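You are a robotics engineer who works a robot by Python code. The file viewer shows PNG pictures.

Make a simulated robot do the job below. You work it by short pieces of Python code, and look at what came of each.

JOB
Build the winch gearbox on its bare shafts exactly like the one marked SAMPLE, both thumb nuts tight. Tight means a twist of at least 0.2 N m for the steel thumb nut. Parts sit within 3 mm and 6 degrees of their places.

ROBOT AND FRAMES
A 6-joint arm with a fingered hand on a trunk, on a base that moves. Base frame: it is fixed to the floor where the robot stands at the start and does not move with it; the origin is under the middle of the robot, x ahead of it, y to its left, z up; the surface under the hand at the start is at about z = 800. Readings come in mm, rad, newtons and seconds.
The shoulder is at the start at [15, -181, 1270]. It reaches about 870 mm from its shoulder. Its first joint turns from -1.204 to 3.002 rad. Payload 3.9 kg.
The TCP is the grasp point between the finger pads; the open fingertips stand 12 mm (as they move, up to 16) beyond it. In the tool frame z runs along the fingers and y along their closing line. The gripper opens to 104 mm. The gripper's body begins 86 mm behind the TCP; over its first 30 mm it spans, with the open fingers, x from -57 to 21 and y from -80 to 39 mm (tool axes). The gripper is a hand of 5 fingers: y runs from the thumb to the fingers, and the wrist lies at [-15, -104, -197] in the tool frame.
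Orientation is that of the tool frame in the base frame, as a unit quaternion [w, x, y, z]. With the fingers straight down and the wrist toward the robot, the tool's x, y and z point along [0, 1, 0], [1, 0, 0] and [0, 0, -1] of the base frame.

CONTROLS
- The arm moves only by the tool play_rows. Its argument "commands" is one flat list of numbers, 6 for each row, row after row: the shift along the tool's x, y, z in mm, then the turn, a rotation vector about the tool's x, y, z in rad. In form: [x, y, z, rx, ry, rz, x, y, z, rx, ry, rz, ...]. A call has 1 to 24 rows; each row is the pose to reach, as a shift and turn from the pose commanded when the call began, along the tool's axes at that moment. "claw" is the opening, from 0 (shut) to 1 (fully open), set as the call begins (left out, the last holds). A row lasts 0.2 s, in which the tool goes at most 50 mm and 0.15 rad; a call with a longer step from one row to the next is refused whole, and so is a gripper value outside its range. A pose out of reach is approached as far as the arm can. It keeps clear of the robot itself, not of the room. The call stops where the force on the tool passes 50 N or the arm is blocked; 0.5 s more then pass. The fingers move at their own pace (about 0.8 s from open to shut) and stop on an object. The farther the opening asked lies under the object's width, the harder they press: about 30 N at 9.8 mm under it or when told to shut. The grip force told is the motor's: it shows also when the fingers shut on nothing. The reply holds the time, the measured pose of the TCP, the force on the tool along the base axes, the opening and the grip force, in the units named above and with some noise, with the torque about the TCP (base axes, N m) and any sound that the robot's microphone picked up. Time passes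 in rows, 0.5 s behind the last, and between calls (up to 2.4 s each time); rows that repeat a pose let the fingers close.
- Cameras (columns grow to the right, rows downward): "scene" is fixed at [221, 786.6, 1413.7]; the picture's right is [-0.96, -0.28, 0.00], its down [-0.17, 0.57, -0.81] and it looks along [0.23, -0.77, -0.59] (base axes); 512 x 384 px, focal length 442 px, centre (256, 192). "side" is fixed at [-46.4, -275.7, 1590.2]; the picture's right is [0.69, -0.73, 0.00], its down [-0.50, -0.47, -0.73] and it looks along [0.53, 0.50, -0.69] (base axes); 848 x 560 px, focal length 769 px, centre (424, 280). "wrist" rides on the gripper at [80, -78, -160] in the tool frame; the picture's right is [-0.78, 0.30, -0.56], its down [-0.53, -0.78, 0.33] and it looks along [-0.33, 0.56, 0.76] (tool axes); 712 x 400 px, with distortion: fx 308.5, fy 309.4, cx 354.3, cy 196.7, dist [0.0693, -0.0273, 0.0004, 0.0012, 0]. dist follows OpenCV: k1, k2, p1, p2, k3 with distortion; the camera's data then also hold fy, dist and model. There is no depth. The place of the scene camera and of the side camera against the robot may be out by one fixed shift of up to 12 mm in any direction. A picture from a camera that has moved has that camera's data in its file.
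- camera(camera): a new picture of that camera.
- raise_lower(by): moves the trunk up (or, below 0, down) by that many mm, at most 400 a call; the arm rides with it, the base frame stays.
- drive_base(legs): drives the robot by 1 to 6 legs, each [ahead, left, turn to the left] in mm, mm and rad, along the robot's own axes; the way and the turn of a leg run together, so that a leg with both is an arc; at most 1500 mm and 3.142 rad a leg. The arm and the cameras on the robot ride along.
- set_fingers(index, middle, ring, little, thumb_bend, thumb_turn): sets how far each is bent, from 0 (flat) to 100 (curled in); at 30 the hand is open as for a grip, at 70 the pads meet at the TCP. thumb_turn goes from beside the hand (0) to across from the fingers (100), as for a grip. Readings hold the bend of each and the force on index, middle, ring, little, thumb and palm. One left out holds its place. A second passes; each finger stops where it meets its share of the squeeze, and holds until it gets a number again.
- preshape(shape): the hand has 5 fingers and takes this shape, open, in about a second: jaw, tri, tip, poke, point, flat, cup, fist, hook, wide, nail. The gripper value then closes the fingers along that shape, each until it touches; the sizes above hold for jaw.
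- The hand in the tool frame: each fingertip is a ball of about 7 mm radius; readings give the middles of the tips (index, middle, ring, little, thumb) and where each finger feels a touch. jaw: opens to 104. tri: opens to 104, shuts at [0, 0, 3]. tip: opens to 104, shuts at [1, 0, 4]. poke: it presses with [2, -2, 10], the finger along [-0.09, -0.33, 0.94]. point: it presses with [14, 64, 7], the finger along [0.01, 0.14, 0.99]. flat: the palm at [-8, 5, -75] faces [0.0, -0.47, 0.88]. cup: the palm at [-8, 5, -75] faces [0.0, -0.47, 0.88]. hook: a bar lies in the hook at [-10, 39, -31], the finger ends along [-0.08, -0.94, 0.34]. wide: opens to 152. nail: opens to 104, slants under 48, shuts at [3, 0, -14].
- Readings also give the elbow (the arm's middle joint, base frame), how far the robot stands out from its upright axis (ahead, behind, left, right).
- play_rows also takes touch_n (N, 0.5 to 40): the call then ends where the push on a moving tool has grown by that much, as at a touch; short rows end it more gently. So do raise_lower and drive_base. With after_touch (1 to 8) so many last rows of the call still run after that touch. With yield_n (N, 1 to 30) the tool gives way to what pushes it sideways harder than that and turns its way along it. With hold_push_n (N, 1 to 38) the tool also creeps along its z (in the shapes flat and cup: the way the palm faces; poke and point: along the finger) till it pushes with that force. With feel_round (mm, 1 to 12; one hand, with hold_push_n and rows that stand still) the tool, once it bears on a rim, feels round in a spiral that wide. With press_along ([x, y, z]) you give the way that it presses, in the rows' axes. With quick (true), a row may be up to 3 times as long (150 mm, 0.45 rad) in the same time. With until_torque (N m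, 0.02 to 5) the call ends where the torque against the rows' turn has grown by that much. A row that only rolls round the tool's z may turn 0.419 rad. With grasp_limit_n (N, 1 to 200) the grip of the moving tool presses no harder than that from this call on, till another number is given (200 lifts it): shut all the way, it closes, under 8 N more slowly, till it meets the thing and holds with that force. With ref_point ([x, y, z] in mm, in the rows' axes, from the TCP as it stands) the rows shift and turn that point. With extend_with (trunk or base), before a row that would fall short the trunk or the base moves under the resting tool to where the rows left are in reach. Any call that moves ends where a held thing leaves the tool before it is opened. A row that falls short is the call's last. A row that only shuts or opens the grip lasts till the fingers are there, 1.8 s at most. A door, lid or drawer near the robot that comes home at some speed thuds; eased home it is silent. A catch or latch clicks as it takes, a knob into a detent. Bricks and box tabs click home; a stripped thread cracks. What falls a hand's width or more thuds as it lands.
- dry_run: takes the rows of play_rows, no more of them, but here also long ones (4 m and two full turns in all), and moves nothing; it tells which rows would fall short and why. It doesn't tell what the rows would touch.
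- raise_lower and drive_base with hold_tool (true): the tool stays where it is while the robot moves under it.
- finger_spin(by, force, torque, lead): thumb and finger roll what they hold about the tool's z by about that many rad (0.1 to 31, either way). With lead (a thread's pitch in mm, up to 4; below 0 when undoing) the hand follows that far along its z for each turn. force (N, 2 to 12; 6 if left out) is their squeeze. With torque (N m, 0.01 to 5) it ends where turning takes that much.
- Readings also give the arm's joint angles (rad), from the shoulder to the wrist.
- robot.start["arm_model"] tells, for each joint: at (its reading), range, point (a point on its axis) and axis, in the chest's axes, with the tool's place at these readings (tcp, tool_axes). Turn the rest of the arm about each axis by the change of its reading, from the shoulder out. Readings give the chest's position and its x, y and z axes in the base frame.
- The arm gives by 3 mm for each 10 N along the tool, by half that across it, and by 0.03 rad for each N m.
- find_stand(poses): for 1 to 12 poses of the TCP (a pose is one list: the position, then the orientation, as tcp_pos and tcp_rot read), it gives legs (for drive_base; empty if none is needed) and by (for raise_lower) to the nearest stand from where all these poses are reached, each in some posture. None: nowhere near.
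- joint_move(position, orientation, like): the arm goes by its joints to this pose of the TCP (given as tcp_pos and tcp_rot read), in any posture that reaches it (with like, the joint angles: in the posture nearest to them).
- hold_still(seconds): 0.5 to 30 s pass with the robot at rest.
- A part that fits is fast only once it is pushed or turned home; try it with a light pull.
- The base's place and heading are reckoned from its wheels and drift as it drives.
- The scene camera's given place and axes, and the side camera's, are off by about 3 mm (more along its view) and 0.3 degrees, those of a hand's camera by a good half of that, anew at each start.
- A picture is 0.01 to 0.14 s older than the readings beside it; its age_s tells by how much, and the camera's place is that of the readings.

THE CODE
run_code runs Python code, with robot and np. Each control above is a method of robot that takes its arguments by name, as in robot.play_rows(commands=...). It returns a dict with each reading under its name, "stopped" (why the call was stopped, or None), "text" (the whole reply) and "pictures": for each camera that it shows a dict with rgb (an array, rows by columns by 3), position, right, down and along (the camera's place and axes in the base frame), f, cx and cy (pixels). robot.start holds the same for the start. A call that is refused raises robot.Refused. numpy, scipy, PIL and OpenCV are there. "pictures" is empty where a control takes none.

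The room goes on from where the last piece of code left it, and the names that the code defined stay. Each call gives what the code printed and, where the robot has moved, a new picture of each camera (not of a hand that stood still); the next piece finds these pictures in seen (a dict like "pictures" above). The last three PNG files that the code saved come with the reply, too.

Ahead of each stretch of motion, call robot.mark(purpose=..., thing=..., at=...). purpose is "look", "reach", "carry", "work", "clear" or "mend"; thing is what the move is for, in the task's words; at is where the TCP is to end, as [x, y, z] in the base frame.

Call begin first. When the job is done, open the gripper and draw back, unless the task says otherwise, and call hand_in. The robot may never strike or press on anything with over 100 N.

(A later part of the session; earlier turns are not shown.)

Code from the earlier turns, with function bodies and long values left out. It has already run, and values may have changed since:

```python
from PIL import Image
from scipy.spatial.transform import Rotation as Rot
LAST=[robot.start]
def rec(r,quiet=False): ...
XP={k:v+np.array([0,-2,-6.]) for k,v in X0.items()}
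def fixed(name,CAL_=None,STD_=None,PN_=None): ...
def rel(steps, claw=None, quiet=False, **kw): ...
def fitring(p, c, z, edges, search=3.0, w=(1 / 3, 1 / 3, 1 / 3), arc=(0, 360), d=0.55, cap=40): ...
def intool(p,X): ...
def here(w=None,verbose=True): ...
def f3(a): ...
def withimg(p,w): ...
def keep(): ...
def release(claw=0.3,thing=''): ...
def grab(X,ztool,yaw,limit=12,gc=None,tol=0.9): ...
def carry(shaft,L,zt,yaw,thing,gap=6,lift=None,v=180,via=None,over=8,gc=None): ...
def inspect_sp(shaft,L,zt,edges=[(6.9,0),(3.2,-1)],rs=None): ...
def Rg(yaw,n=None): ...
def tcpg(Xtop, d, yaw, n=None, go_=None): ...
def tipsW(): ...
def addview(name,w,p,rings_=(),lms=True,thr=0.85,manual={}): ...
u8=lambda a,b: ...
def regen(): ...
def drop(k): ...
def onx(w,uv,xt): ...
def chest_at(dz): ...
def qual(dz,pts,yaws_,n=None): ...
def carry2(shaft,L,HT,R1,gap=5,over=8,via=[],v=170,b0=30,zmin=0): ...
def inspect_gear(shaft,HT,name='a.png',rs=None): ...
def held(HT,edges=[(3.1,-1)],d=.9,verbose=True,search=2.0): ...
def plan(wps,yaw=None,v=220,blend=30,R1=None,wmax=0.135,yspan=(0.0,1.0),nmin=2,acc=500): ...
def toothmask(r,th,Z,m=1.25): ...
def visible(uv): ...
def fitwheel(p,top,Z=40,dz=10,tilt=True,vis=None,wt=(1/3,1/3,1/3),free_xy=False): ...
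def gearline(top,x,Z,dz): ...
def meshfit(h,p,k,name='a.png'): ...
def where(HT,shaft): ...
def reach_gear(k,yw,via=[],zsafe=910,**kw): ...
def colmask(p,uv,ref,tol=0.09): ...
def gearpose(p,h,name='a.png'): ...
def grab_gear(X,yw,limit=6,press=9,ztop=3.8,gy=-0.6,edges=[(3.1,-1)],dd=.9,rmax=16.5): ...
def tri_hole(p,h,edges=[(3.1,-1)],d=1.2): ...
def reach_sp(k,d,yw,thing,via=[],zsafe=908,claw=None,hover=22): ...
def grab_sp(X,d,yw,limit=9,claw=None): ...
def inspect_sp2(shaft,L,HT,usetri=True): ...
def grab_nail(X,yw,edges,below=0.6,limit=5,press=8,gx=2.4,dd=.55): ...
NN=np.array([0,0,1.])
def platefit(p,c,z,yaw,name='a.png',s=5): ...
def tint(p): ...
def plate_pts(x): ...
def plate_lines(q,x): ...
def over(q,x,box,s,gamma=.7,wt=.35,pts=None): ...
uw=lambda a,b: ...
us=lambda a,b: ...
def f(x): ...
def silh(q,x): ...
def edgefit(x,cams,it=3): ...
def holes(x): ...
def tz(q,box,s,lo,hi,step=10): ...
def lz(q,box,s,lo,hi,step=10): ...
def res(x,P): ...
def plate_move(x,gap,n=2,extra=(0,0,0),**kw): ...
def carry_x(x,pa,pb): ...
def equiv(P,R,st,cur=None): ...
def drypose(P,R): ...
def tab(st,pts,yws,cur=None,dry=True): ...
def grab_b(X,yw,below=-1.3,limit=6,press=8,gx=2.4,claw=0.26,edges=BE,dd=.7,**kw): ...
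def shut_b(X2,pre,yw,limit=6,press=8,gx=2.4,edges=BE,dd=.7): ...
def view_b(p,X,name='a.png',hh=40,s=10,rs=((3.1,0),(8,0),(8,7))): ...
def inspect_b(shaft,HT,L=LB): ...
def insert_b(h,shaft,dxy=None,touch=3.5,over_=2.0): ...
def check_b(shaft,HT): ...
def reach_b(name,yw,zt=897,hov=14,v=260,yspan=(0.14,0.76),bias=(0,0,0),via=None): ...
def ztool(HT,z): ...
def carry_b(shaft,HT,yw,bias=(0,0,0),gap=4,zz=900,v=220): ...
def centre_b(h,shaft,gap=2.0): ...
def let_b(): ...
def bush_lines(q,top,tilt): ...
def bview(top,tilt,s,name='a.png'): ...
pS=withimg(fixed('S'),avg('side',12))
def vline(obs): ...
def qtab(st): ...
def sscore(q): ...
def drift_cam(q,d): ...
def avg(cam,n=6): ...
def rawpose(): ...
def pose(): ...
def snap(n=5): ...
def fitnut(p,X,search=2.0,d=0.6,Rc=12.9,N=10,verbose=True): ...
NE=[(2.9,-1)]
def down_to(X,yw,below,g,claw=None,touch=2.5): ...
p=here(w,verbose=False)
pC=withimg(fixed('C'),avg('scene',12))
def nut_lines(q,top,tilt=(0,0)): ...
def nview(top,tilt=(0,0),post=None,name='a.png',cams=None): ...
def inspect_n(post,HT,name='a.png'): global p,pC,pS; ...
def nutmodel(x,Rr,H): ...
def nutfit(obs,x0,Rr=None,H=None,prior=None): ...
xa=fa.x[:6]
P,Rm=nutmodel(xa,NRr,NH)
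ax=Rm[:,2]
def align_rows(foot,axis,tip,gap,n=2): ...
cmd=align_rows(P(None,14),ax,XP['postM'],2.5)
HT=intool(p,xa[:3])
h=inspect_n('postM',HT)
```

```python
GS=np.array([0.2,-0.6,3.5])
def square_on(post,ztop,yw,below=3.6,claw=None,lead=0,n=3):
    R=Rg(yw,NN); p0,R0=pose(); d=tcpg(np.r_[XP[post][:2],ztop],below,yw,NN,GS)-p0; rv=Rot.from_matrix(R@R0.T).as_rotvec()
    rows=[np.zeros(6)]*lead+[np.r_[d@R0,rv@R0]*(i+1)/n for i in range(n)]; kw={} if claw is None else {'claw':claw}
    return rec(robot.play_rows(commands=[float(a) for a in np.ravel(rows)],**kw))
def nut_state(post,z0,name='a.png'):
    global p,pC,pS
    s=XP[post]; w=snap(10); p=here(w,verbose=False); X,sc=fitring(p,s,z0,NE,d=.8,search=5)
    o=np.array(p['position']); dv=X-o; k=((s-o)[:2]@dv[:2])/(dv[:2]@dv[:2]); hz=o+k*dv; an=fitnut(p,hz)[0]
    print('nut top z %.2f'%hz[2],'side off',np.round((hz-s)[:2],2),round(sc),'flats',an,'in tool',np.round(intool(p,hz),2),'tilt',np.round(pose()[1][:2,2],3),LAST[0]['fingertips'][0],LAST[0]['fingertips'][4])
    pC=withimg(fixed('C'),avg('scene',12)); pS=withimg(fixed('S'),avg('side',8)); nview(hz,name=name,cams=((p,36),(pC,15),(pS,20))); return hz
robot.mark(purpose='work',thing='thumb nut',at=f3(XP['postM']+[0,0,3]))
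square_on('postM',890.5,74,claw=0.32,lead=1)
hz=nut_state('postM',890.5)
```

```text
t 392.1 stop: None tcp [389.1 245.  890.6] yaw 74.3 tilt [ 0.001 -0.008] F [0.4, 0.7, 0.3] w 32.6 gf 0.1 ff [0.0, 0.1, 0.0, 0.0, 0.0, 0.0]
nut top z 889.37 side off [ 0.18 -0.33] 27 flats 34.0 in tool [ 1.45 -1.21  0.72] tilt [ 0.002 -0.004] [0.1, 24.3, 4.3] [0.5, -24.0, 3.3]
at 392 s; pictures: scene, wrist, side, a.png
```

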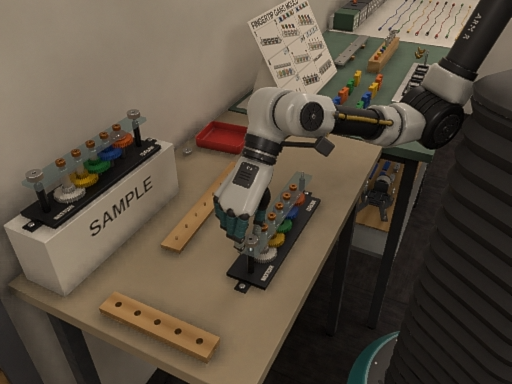

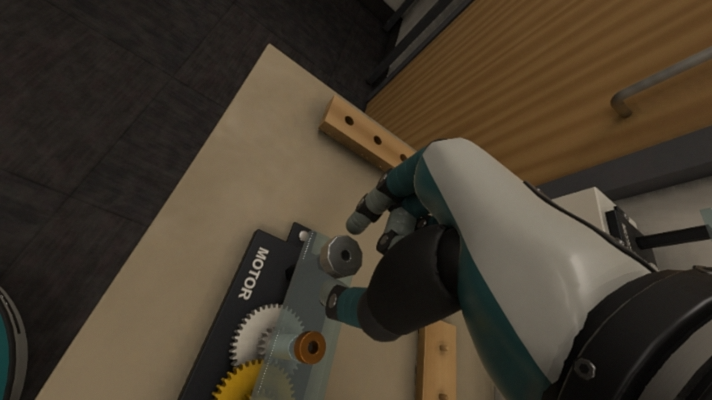

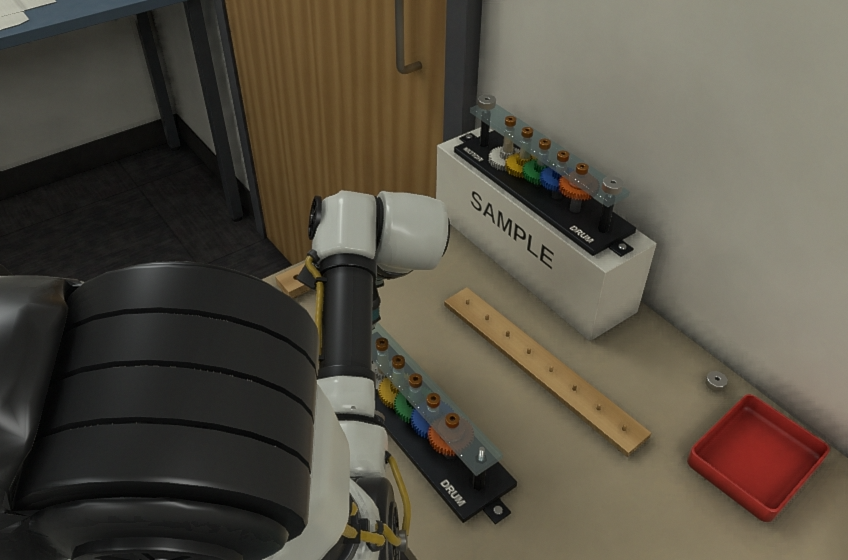

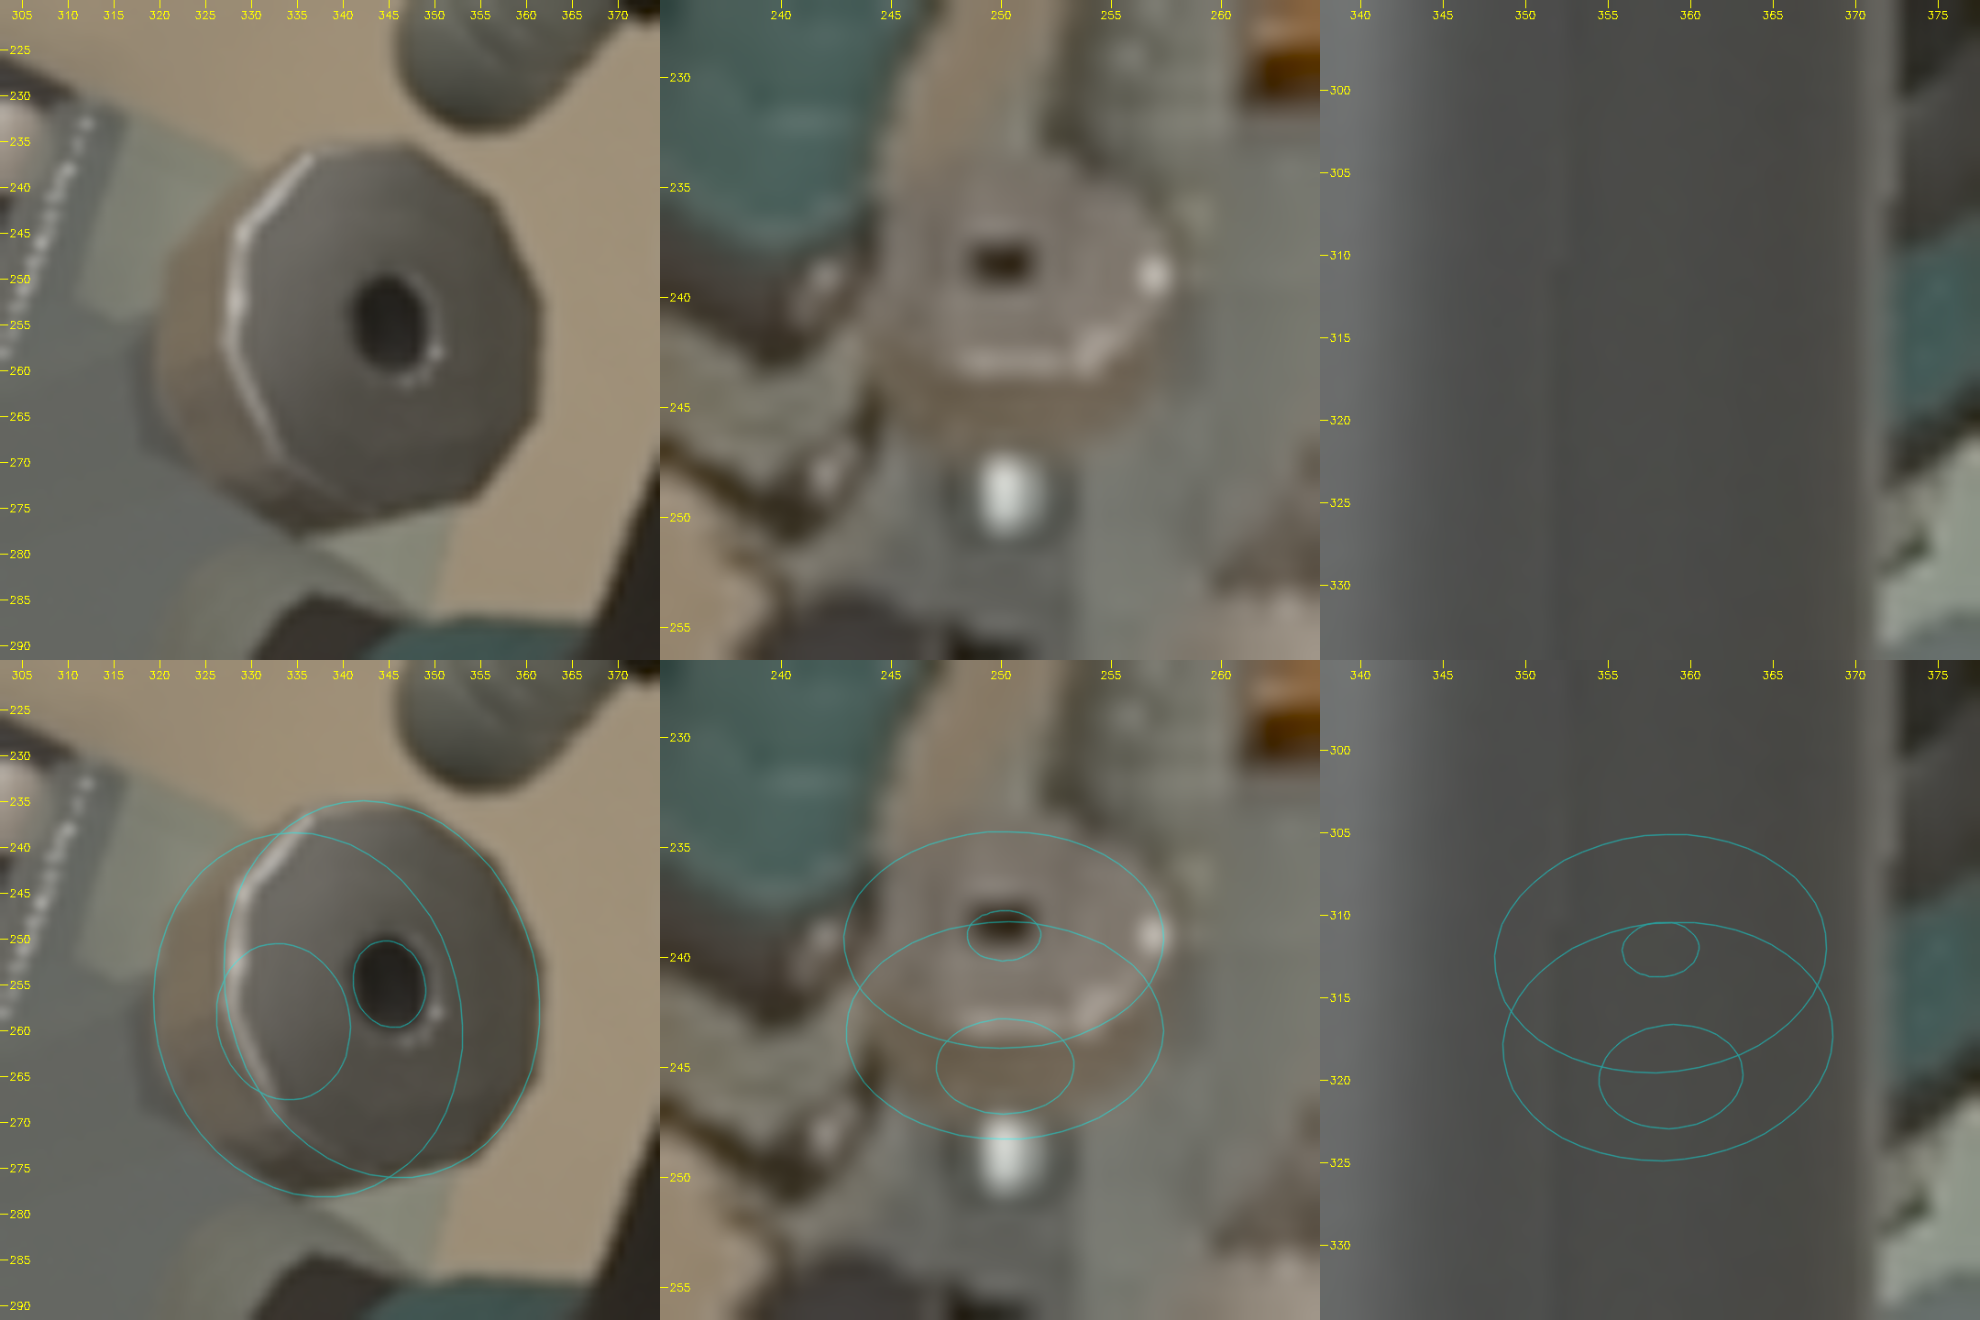

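```python
r=rec(robot.finger_spin(by=12.5,lead=1.0,torque=0.3)); print(r['text'][:900])
hz=nut_state('postM',888.5)
```

```text
t 433.0 stop: None tcp [388.5 245.6 886.7] yaw 74.3 tilt [ 0.003 -0.006] F [-0.3, -0.1, -0.3] w 23.8 gf 0.0 ff [0.0, 0.0, 0.0, 0.1, 0.0, 0.0]
clock: 433.0
tcp_pos: [388.5, 245.6, 886.7]
tcp_rot: [0.002, 0.137, 0.991, -0.003]
force: [-0.3, -0.1, -0.3]
mean force: [1.14, -0.07, 0.09]
wrist_torque: [-0.02, -0.02, -0.01]
width: 23.8
gripper_force: 0.0
shape: tip
bend: [61.0, 95.0, 97.0, 98.0, 64.0, 100.0]
finger forces: [0.0, 0.0, 0.0, 0.1, 0.0, 0.0]
fingertips: [[8.7, 18.6, 4.6], [-8.5, -1.3, -51.3], [-25.1, -5.8, -58.7], [-37.1, -7.1, -64.8], [-7.7, -22.8, 3.0]]
joint angles: [0.253, 0.082, 0.0, 1.66, 0.386, -1.344, -0.501]
elbow: [111.4, -27.1, 1028.6]
trunk travel left (down, up): [-445.0, 12.0]
robot x, y, heading: [-121.6, 41.0, 0.773]
stands out: [559.0, 309.0, 284.0, 314.0]
chest position: [-138.0, 16.9, 1341.9]
chest axes: [[0.7169, 0.6972, -0.0015], [-0.6972, 0.7169, 0.0021], [0.0025, -0.0005, 1.0]]
fingers rolled: 12.566
strokes: 19
nut top z 886.70 side off [ 0.19 -0.36] 24 flats 0.0 in tool [ 0.98 -0.47  0.92] tilt [ 0.003 -0.004] [8.7, 18.6, 4.6] [-7.7, -22.8, 3.0]
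at 433 s; pictures: scene, wrist, side, a.png
```

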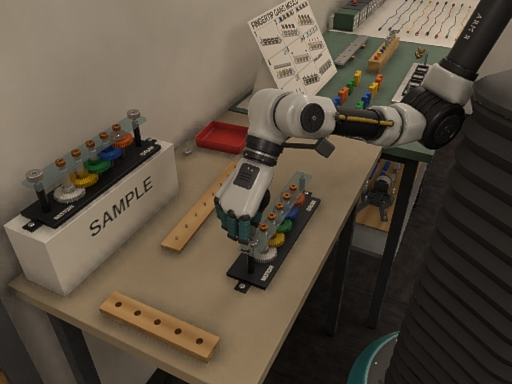

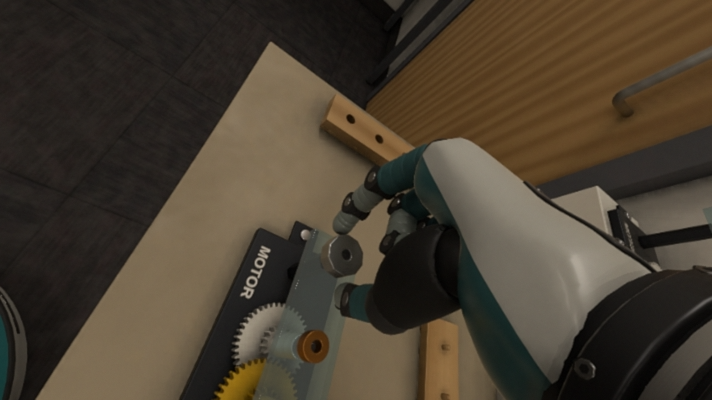

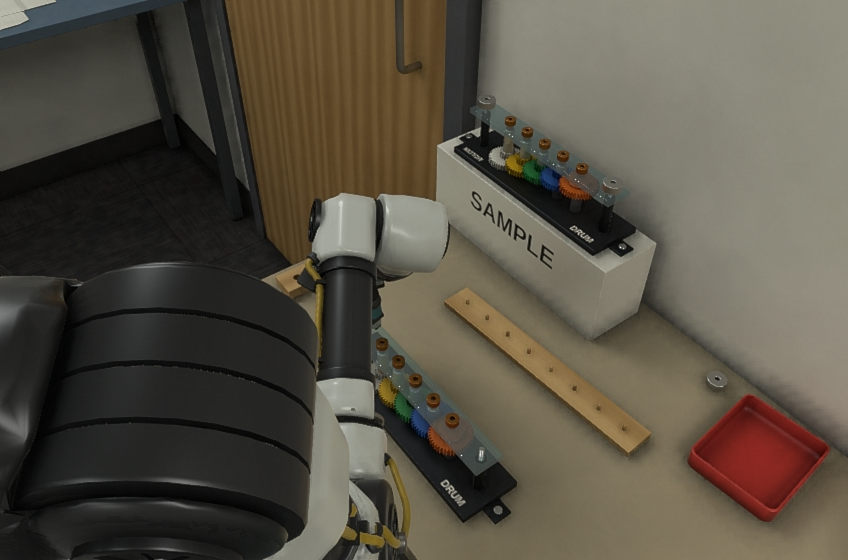

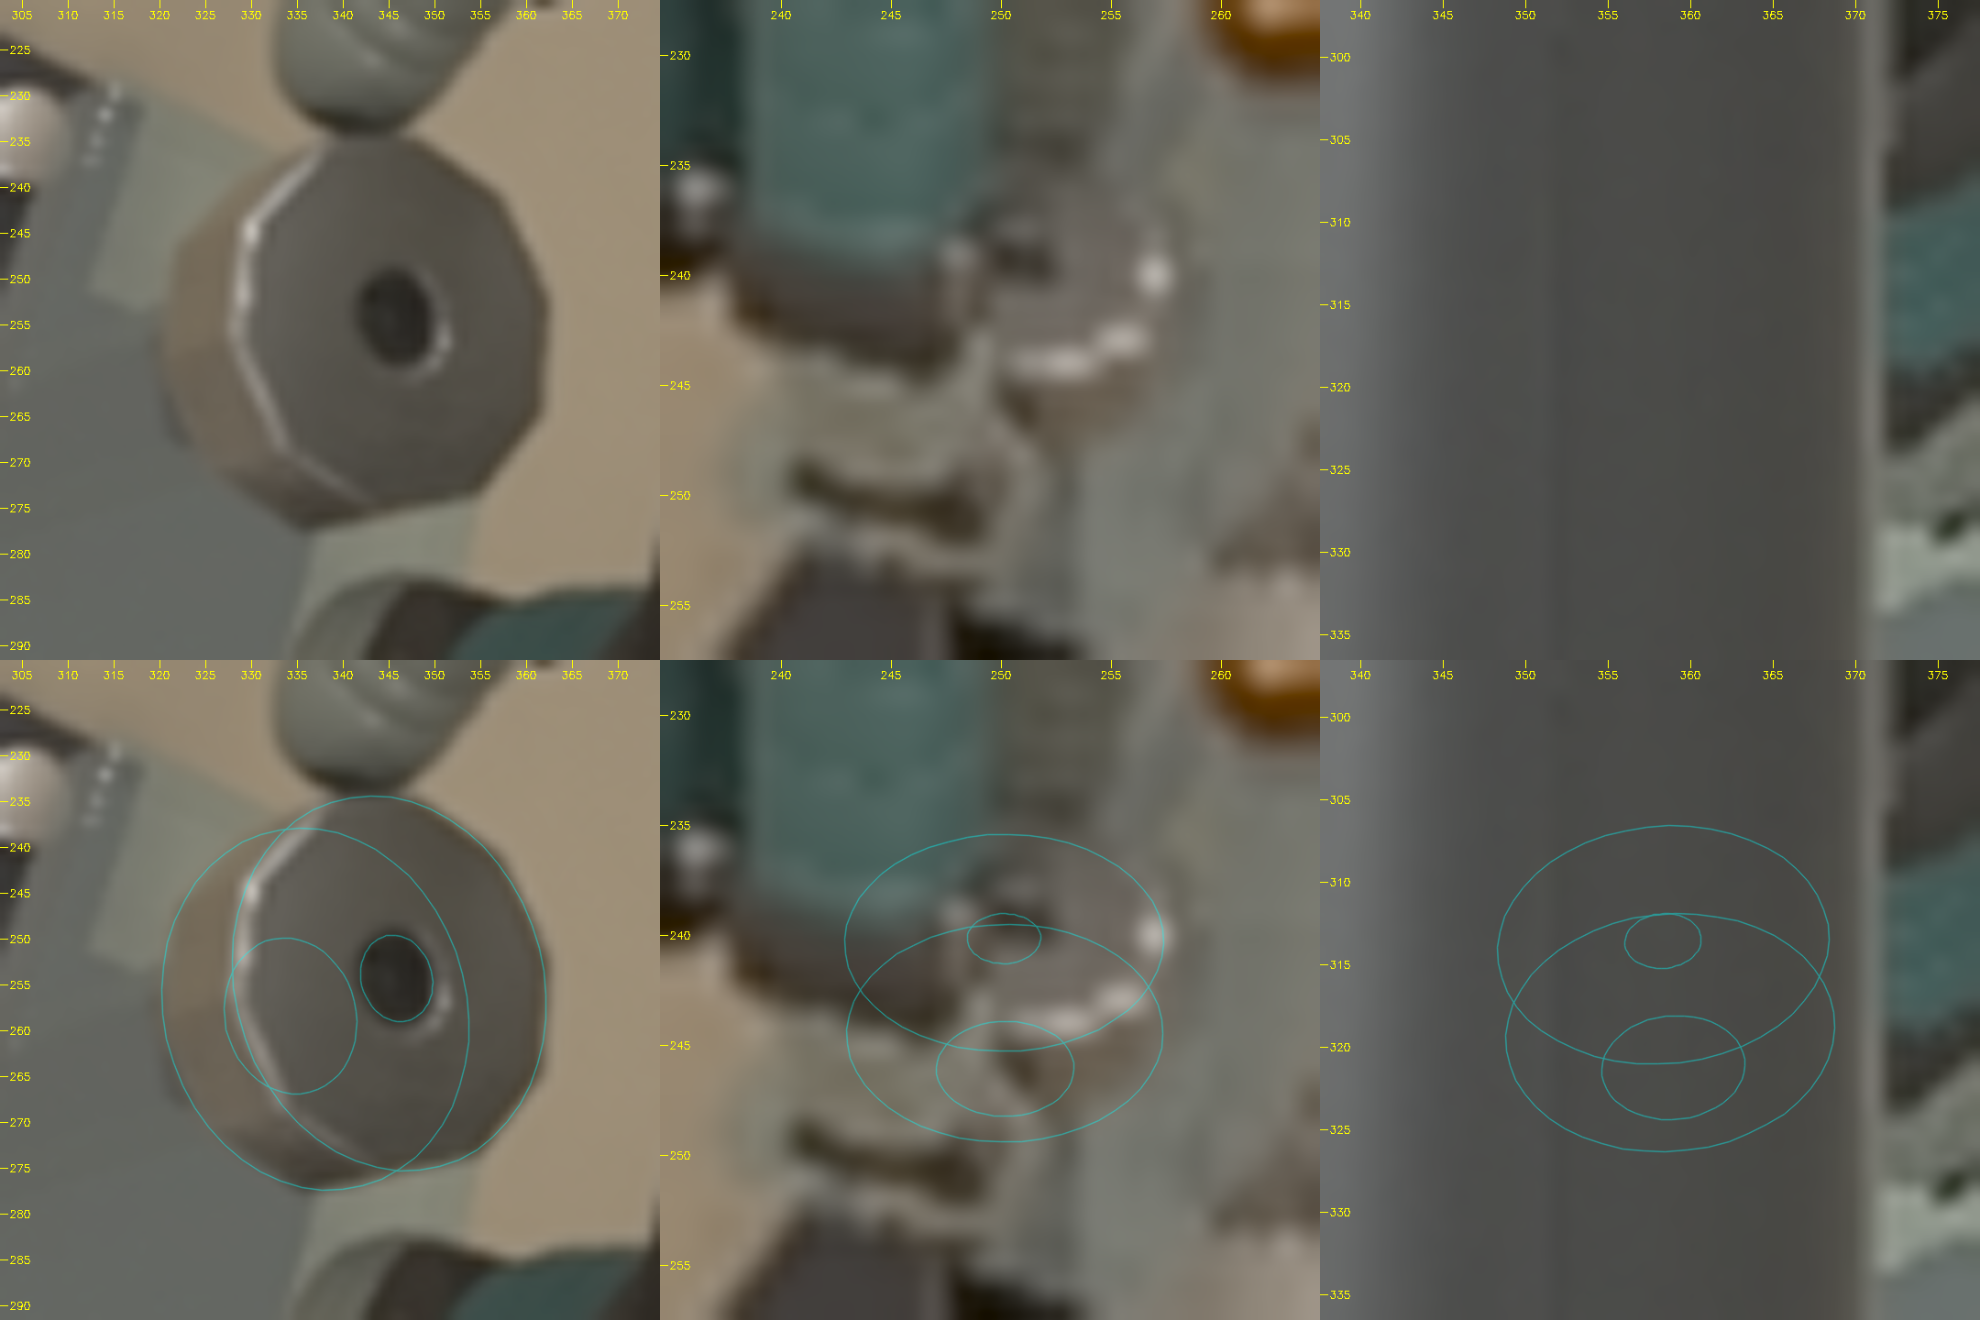

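```python
r=rec(robot.finger_spin(by=9.0,lead=1.0,torque=0.3)); print(r['text'][:1200])
hz=nut_state('postM',886)
```

```text
t 483.9 stop: None tcp [387.9 239.2 884.4] yaw 82.2 tilt [ 0.008 -0.005] F [0.0, 3.6, 2.0] w 25.2 gf 0.1 ff [3.1, 0.0, 0.0, 0.0, 3.0, 0.0]
clock: 483.9
tcp_pos: [387.9, 239.2, 884.4]
tcp_rot: [0.004, 0.068, 0.998, -0.002]
force: [0.0, 3.6, 2.0]
mean force: [0.54, 1.22, 1.47]
wrist_torque: [-0.03, 0.02, -0.02]
width: 25.2
gripper_force: 0.1
shape: tip
bend: [58.0, 100.0, 100.0, 100.0, 64.0, 100.0]
finger forces: [3.1, 0.0, 0.0, 0.0, 3.0, 0.0]
fingertips: [[1.1, 21.9, 3.5], [-8.8, -1.4, -59.2], [-25.5, -3.7, -65.6], [-36.8, -6.1, -71.7], [-3.8, -15.2, 3.6]]
touch: [[1.9, 17.9, 4.6], -, -, -, [-1.2, -18.3, 11.8]]
joint angles: [0.262, 0.129, 0.0, 1.644, 0.504, -1.379, -0.628]
elbow: [125.2, -37.7, 1034.5]
trunk travel left (down, up): [-445.0, 12.0]
robot x, y, heading: [-121.6, 41.1, 0.773]
stands out: [559.0, 309.0, 284.0, 330.0]
chest position: [-137.9, 19.2, 1340.6]
chest axes: [[0.7167, 0.6973, -0.0017], [-0.6973, 0.7168, 0.0017], [0.0024, -0.0001, 1.0]]
fingers rolled: 8.988
strokes: 14
nut top z 885.59 side off [ 0.13 -0.17] 20 flats 12.000000000000002 in tool [1.17 5.53 0.13] tilt [ 0.008 -0.002] [1.1, 21.9, 3.5] [-3.8, -15.2, 3.6]
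at 484 s; pictures: scene, wrist, side, a.png
```

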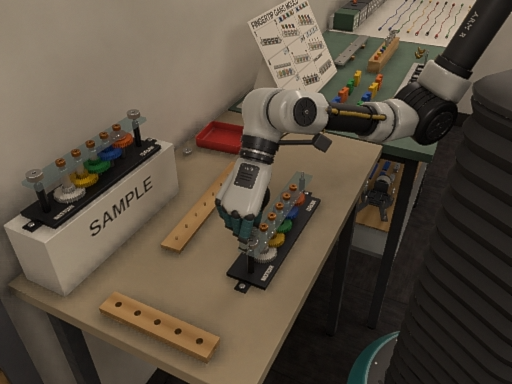

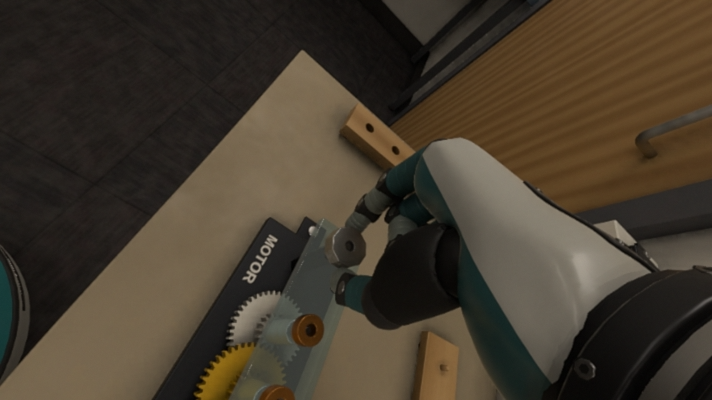

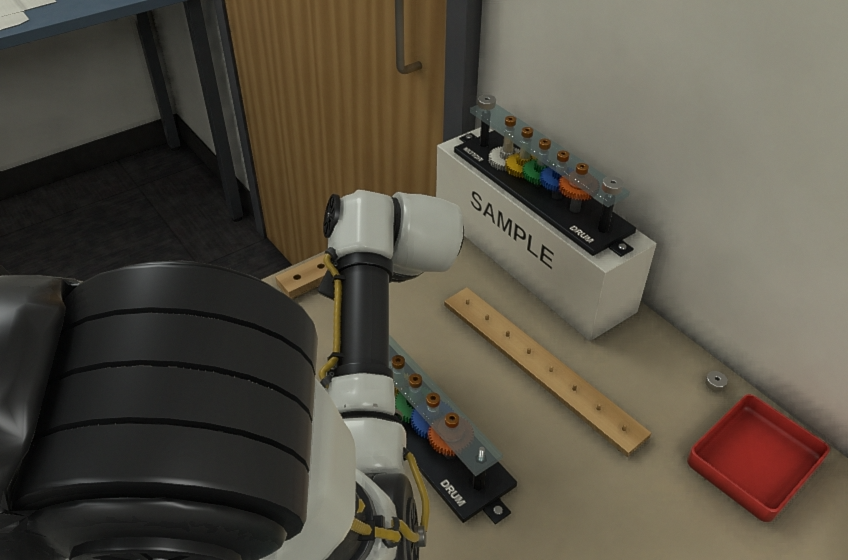

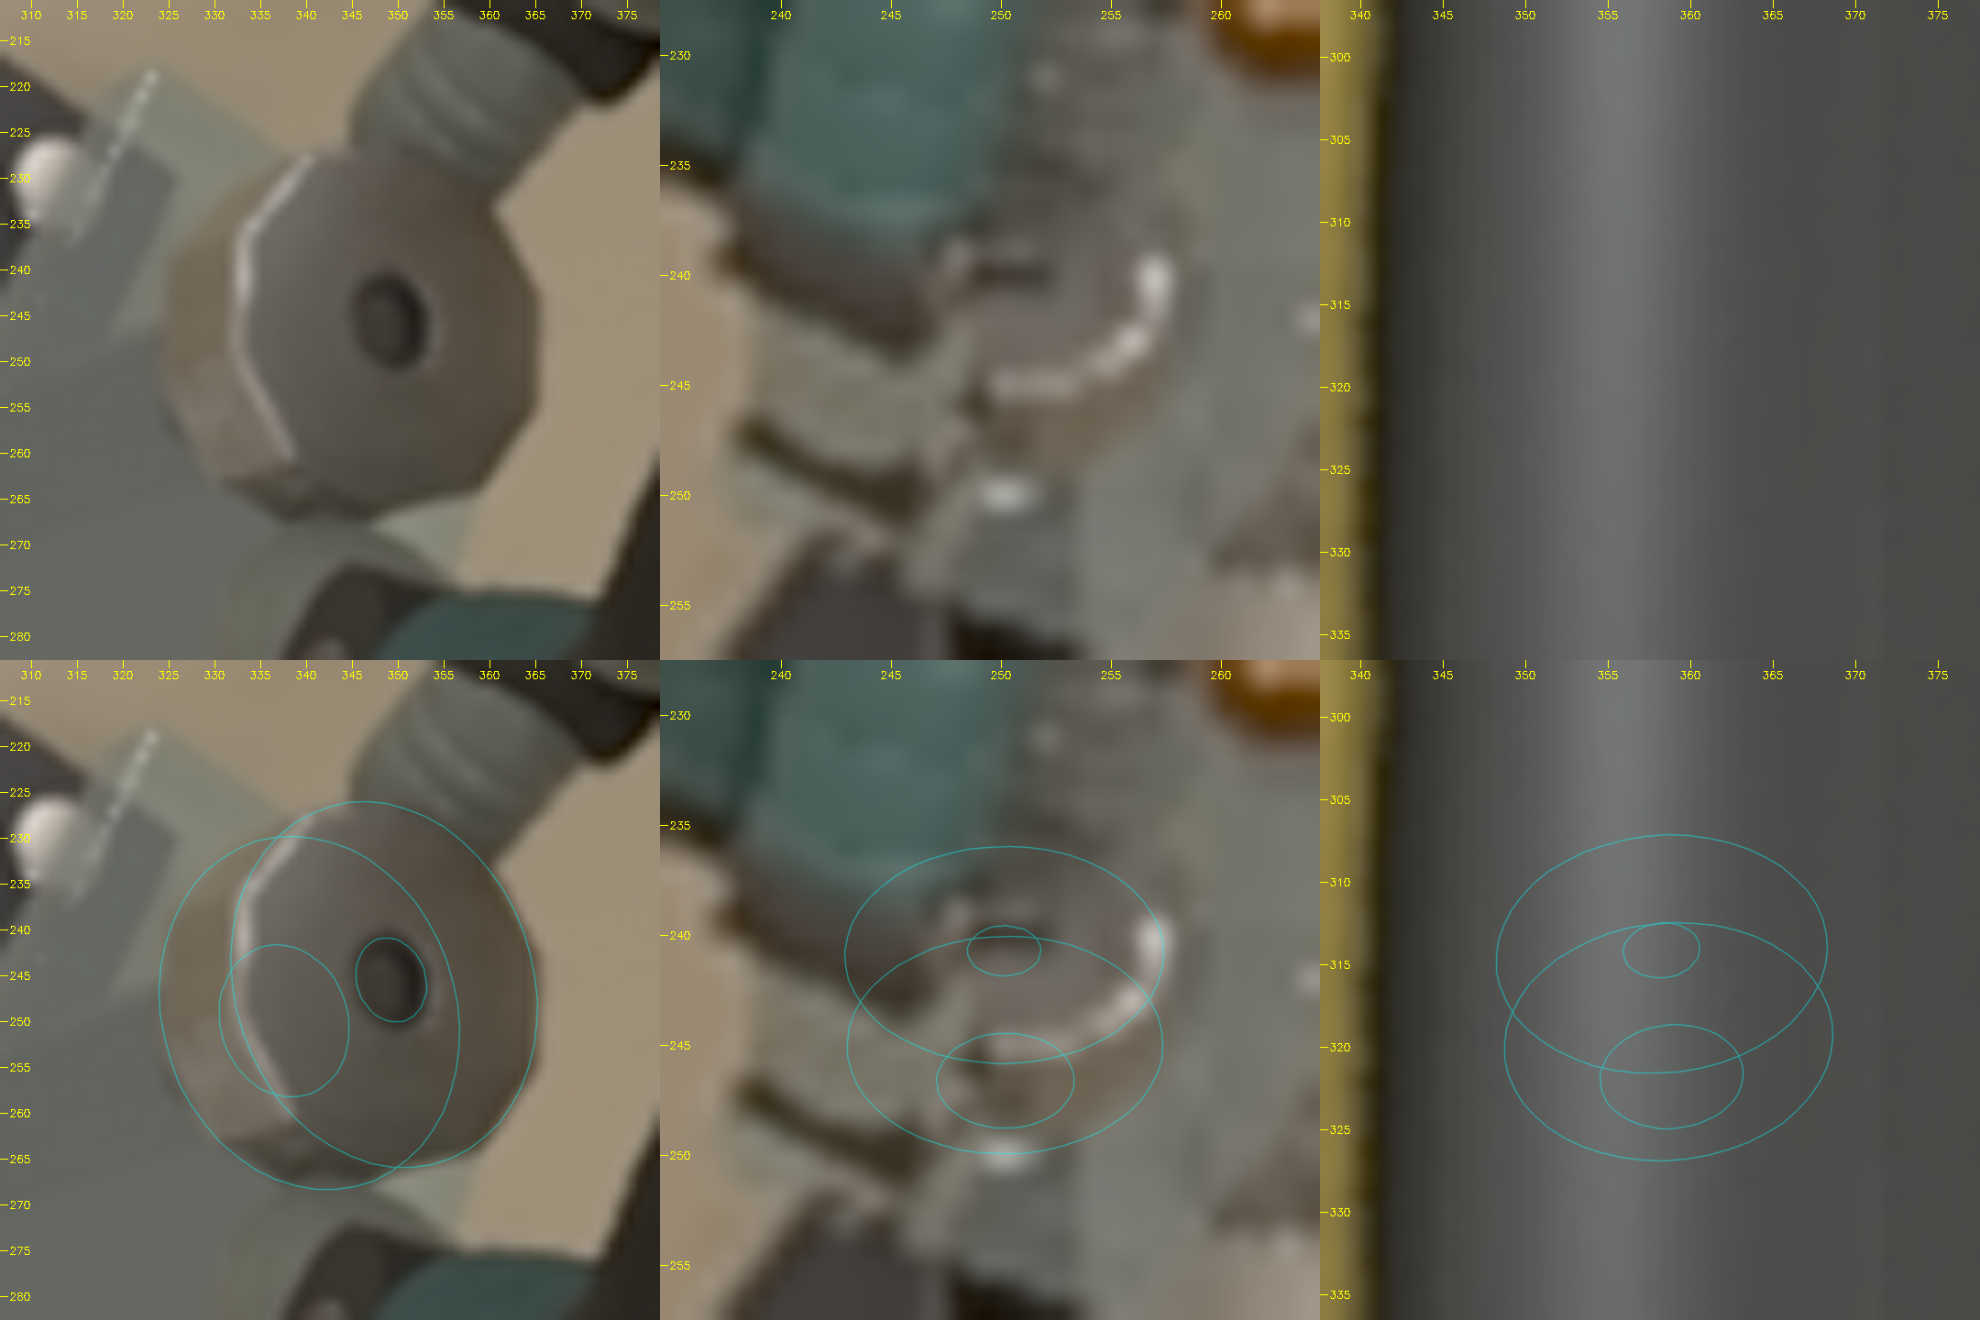

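```python
print(r['text'][1100:], r.get('sound'))
square_on('postM',885.9,84,below=3.3,claw=0.33,lead=1,n=2)
hz=nut_state('postM',885.7,None) if False else nut_state('postM',885.7)
```

```text
None
t 488.6 stop: None tcp [387.4 245.2 886.1] yaw 83.7 tilt [0.    0.002] F [-0.4, -1.4, 0.0] w 25.0 gf 0.1 ff [0.0, 0.1, 0.1, 0.1, 1.8, 0.0]
nut top z 885.30 side off [ 0.22 -0.28] 17 flats 11.0 in tool [ 0.47 -0.4   0.72] tilt [0.002 0.005] [1.1, 20.7, 2.8] [-3.8, -19.2, 3.2]
at 489 s; pictures: scene, wrist, side, a.png
```

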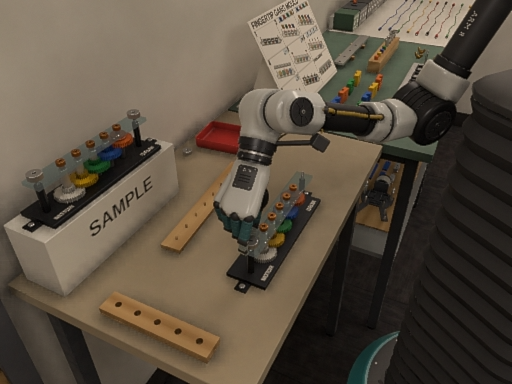

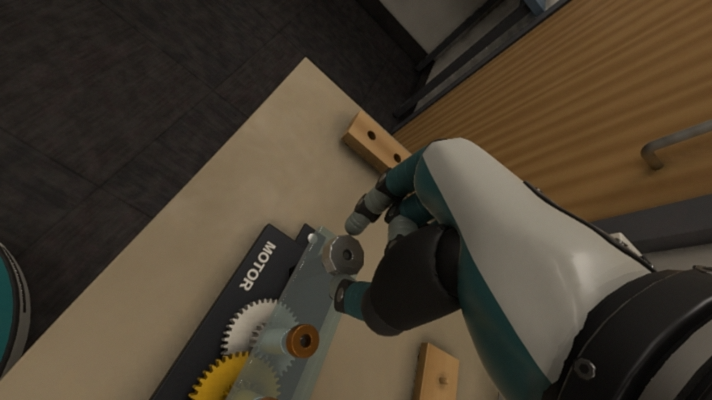

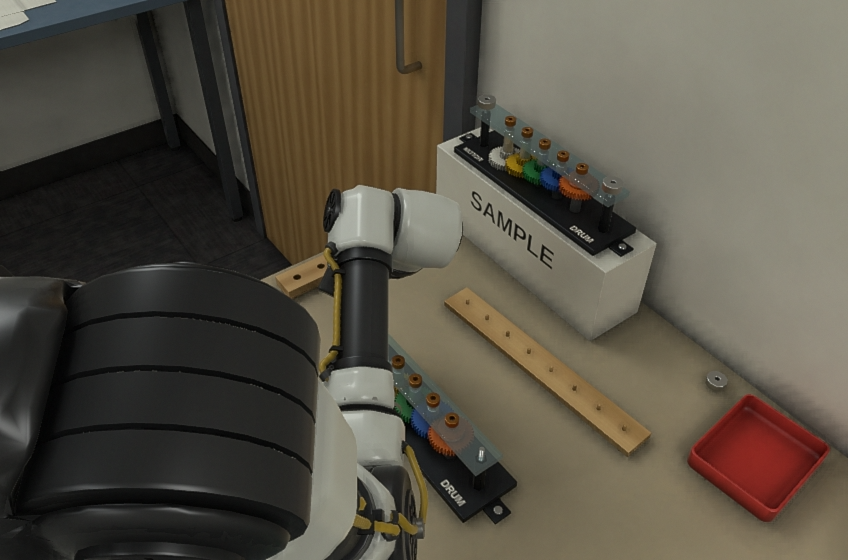

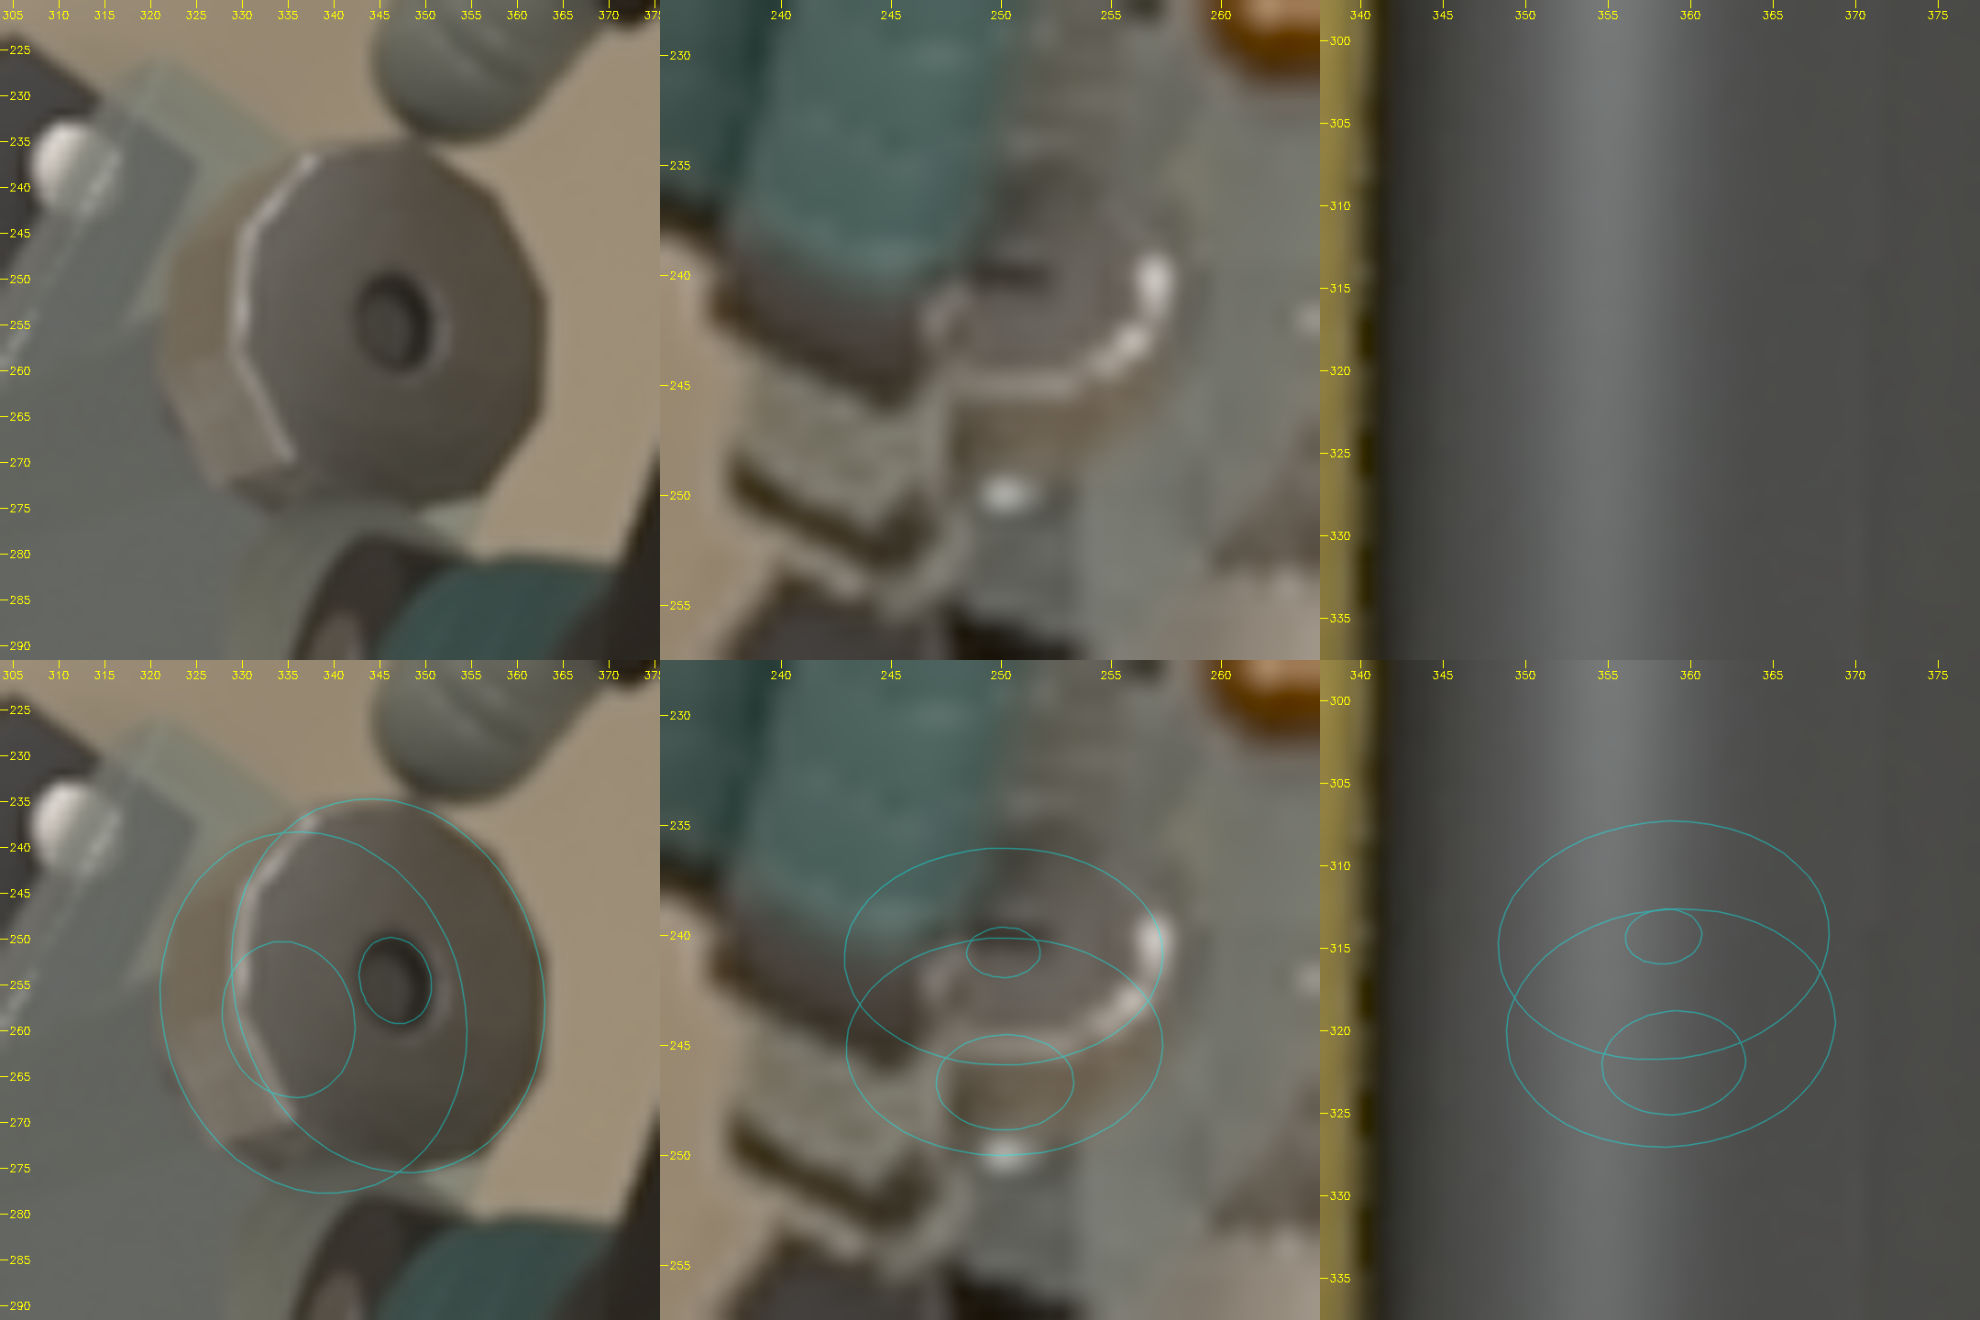

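```python
r=rec(robot.play_rows(commands=[0.]*6,claw=0.0,grasp_limit_n=200)); print(r['fingertips'],r.get('touch'),r['wrist_torque'],r['bend'])
r2=rec(robot.hold_still(seconds=0.5)) if False else None
hz=nut_state('postM',885.7)
```

```text
t 490.8 stop: None tcp [388.5 246.6 885.1] yaw 83.7 tilt [0.004 0.002] F [3.8, -1.0, 0.7] w 18.6 gf 30.7 ff [25.9, 0.1, 0.0, 0.0, 25.7, 0.0]
[[1.0, 13.7, 3.7], [-8.0, -3.5, -52.5], [-24.5, -6.9, -60.9], [-34.8, -8.0, -67.0], [-1.1, -18.0, 2.4]] [[2.8, 10.8, 4.3], None, None, None, [-0.2, -14.5, 2.1]] [0.05, 0.0, -0.04] [65.0, 97.0, 99.0, 100.0, 62.0, 100.0]
nut top z 885.23 side off [ 0.16 -0.2 ] 18 flats 16.0 in tool [ 2.06 -1.11  0.44] tilt [0.005 0.005] [1.0, 13.7, 3.7] [-1.1, -18.0, 2.4]
at 491 s; pictures: scene, wrist, side, a.png
```

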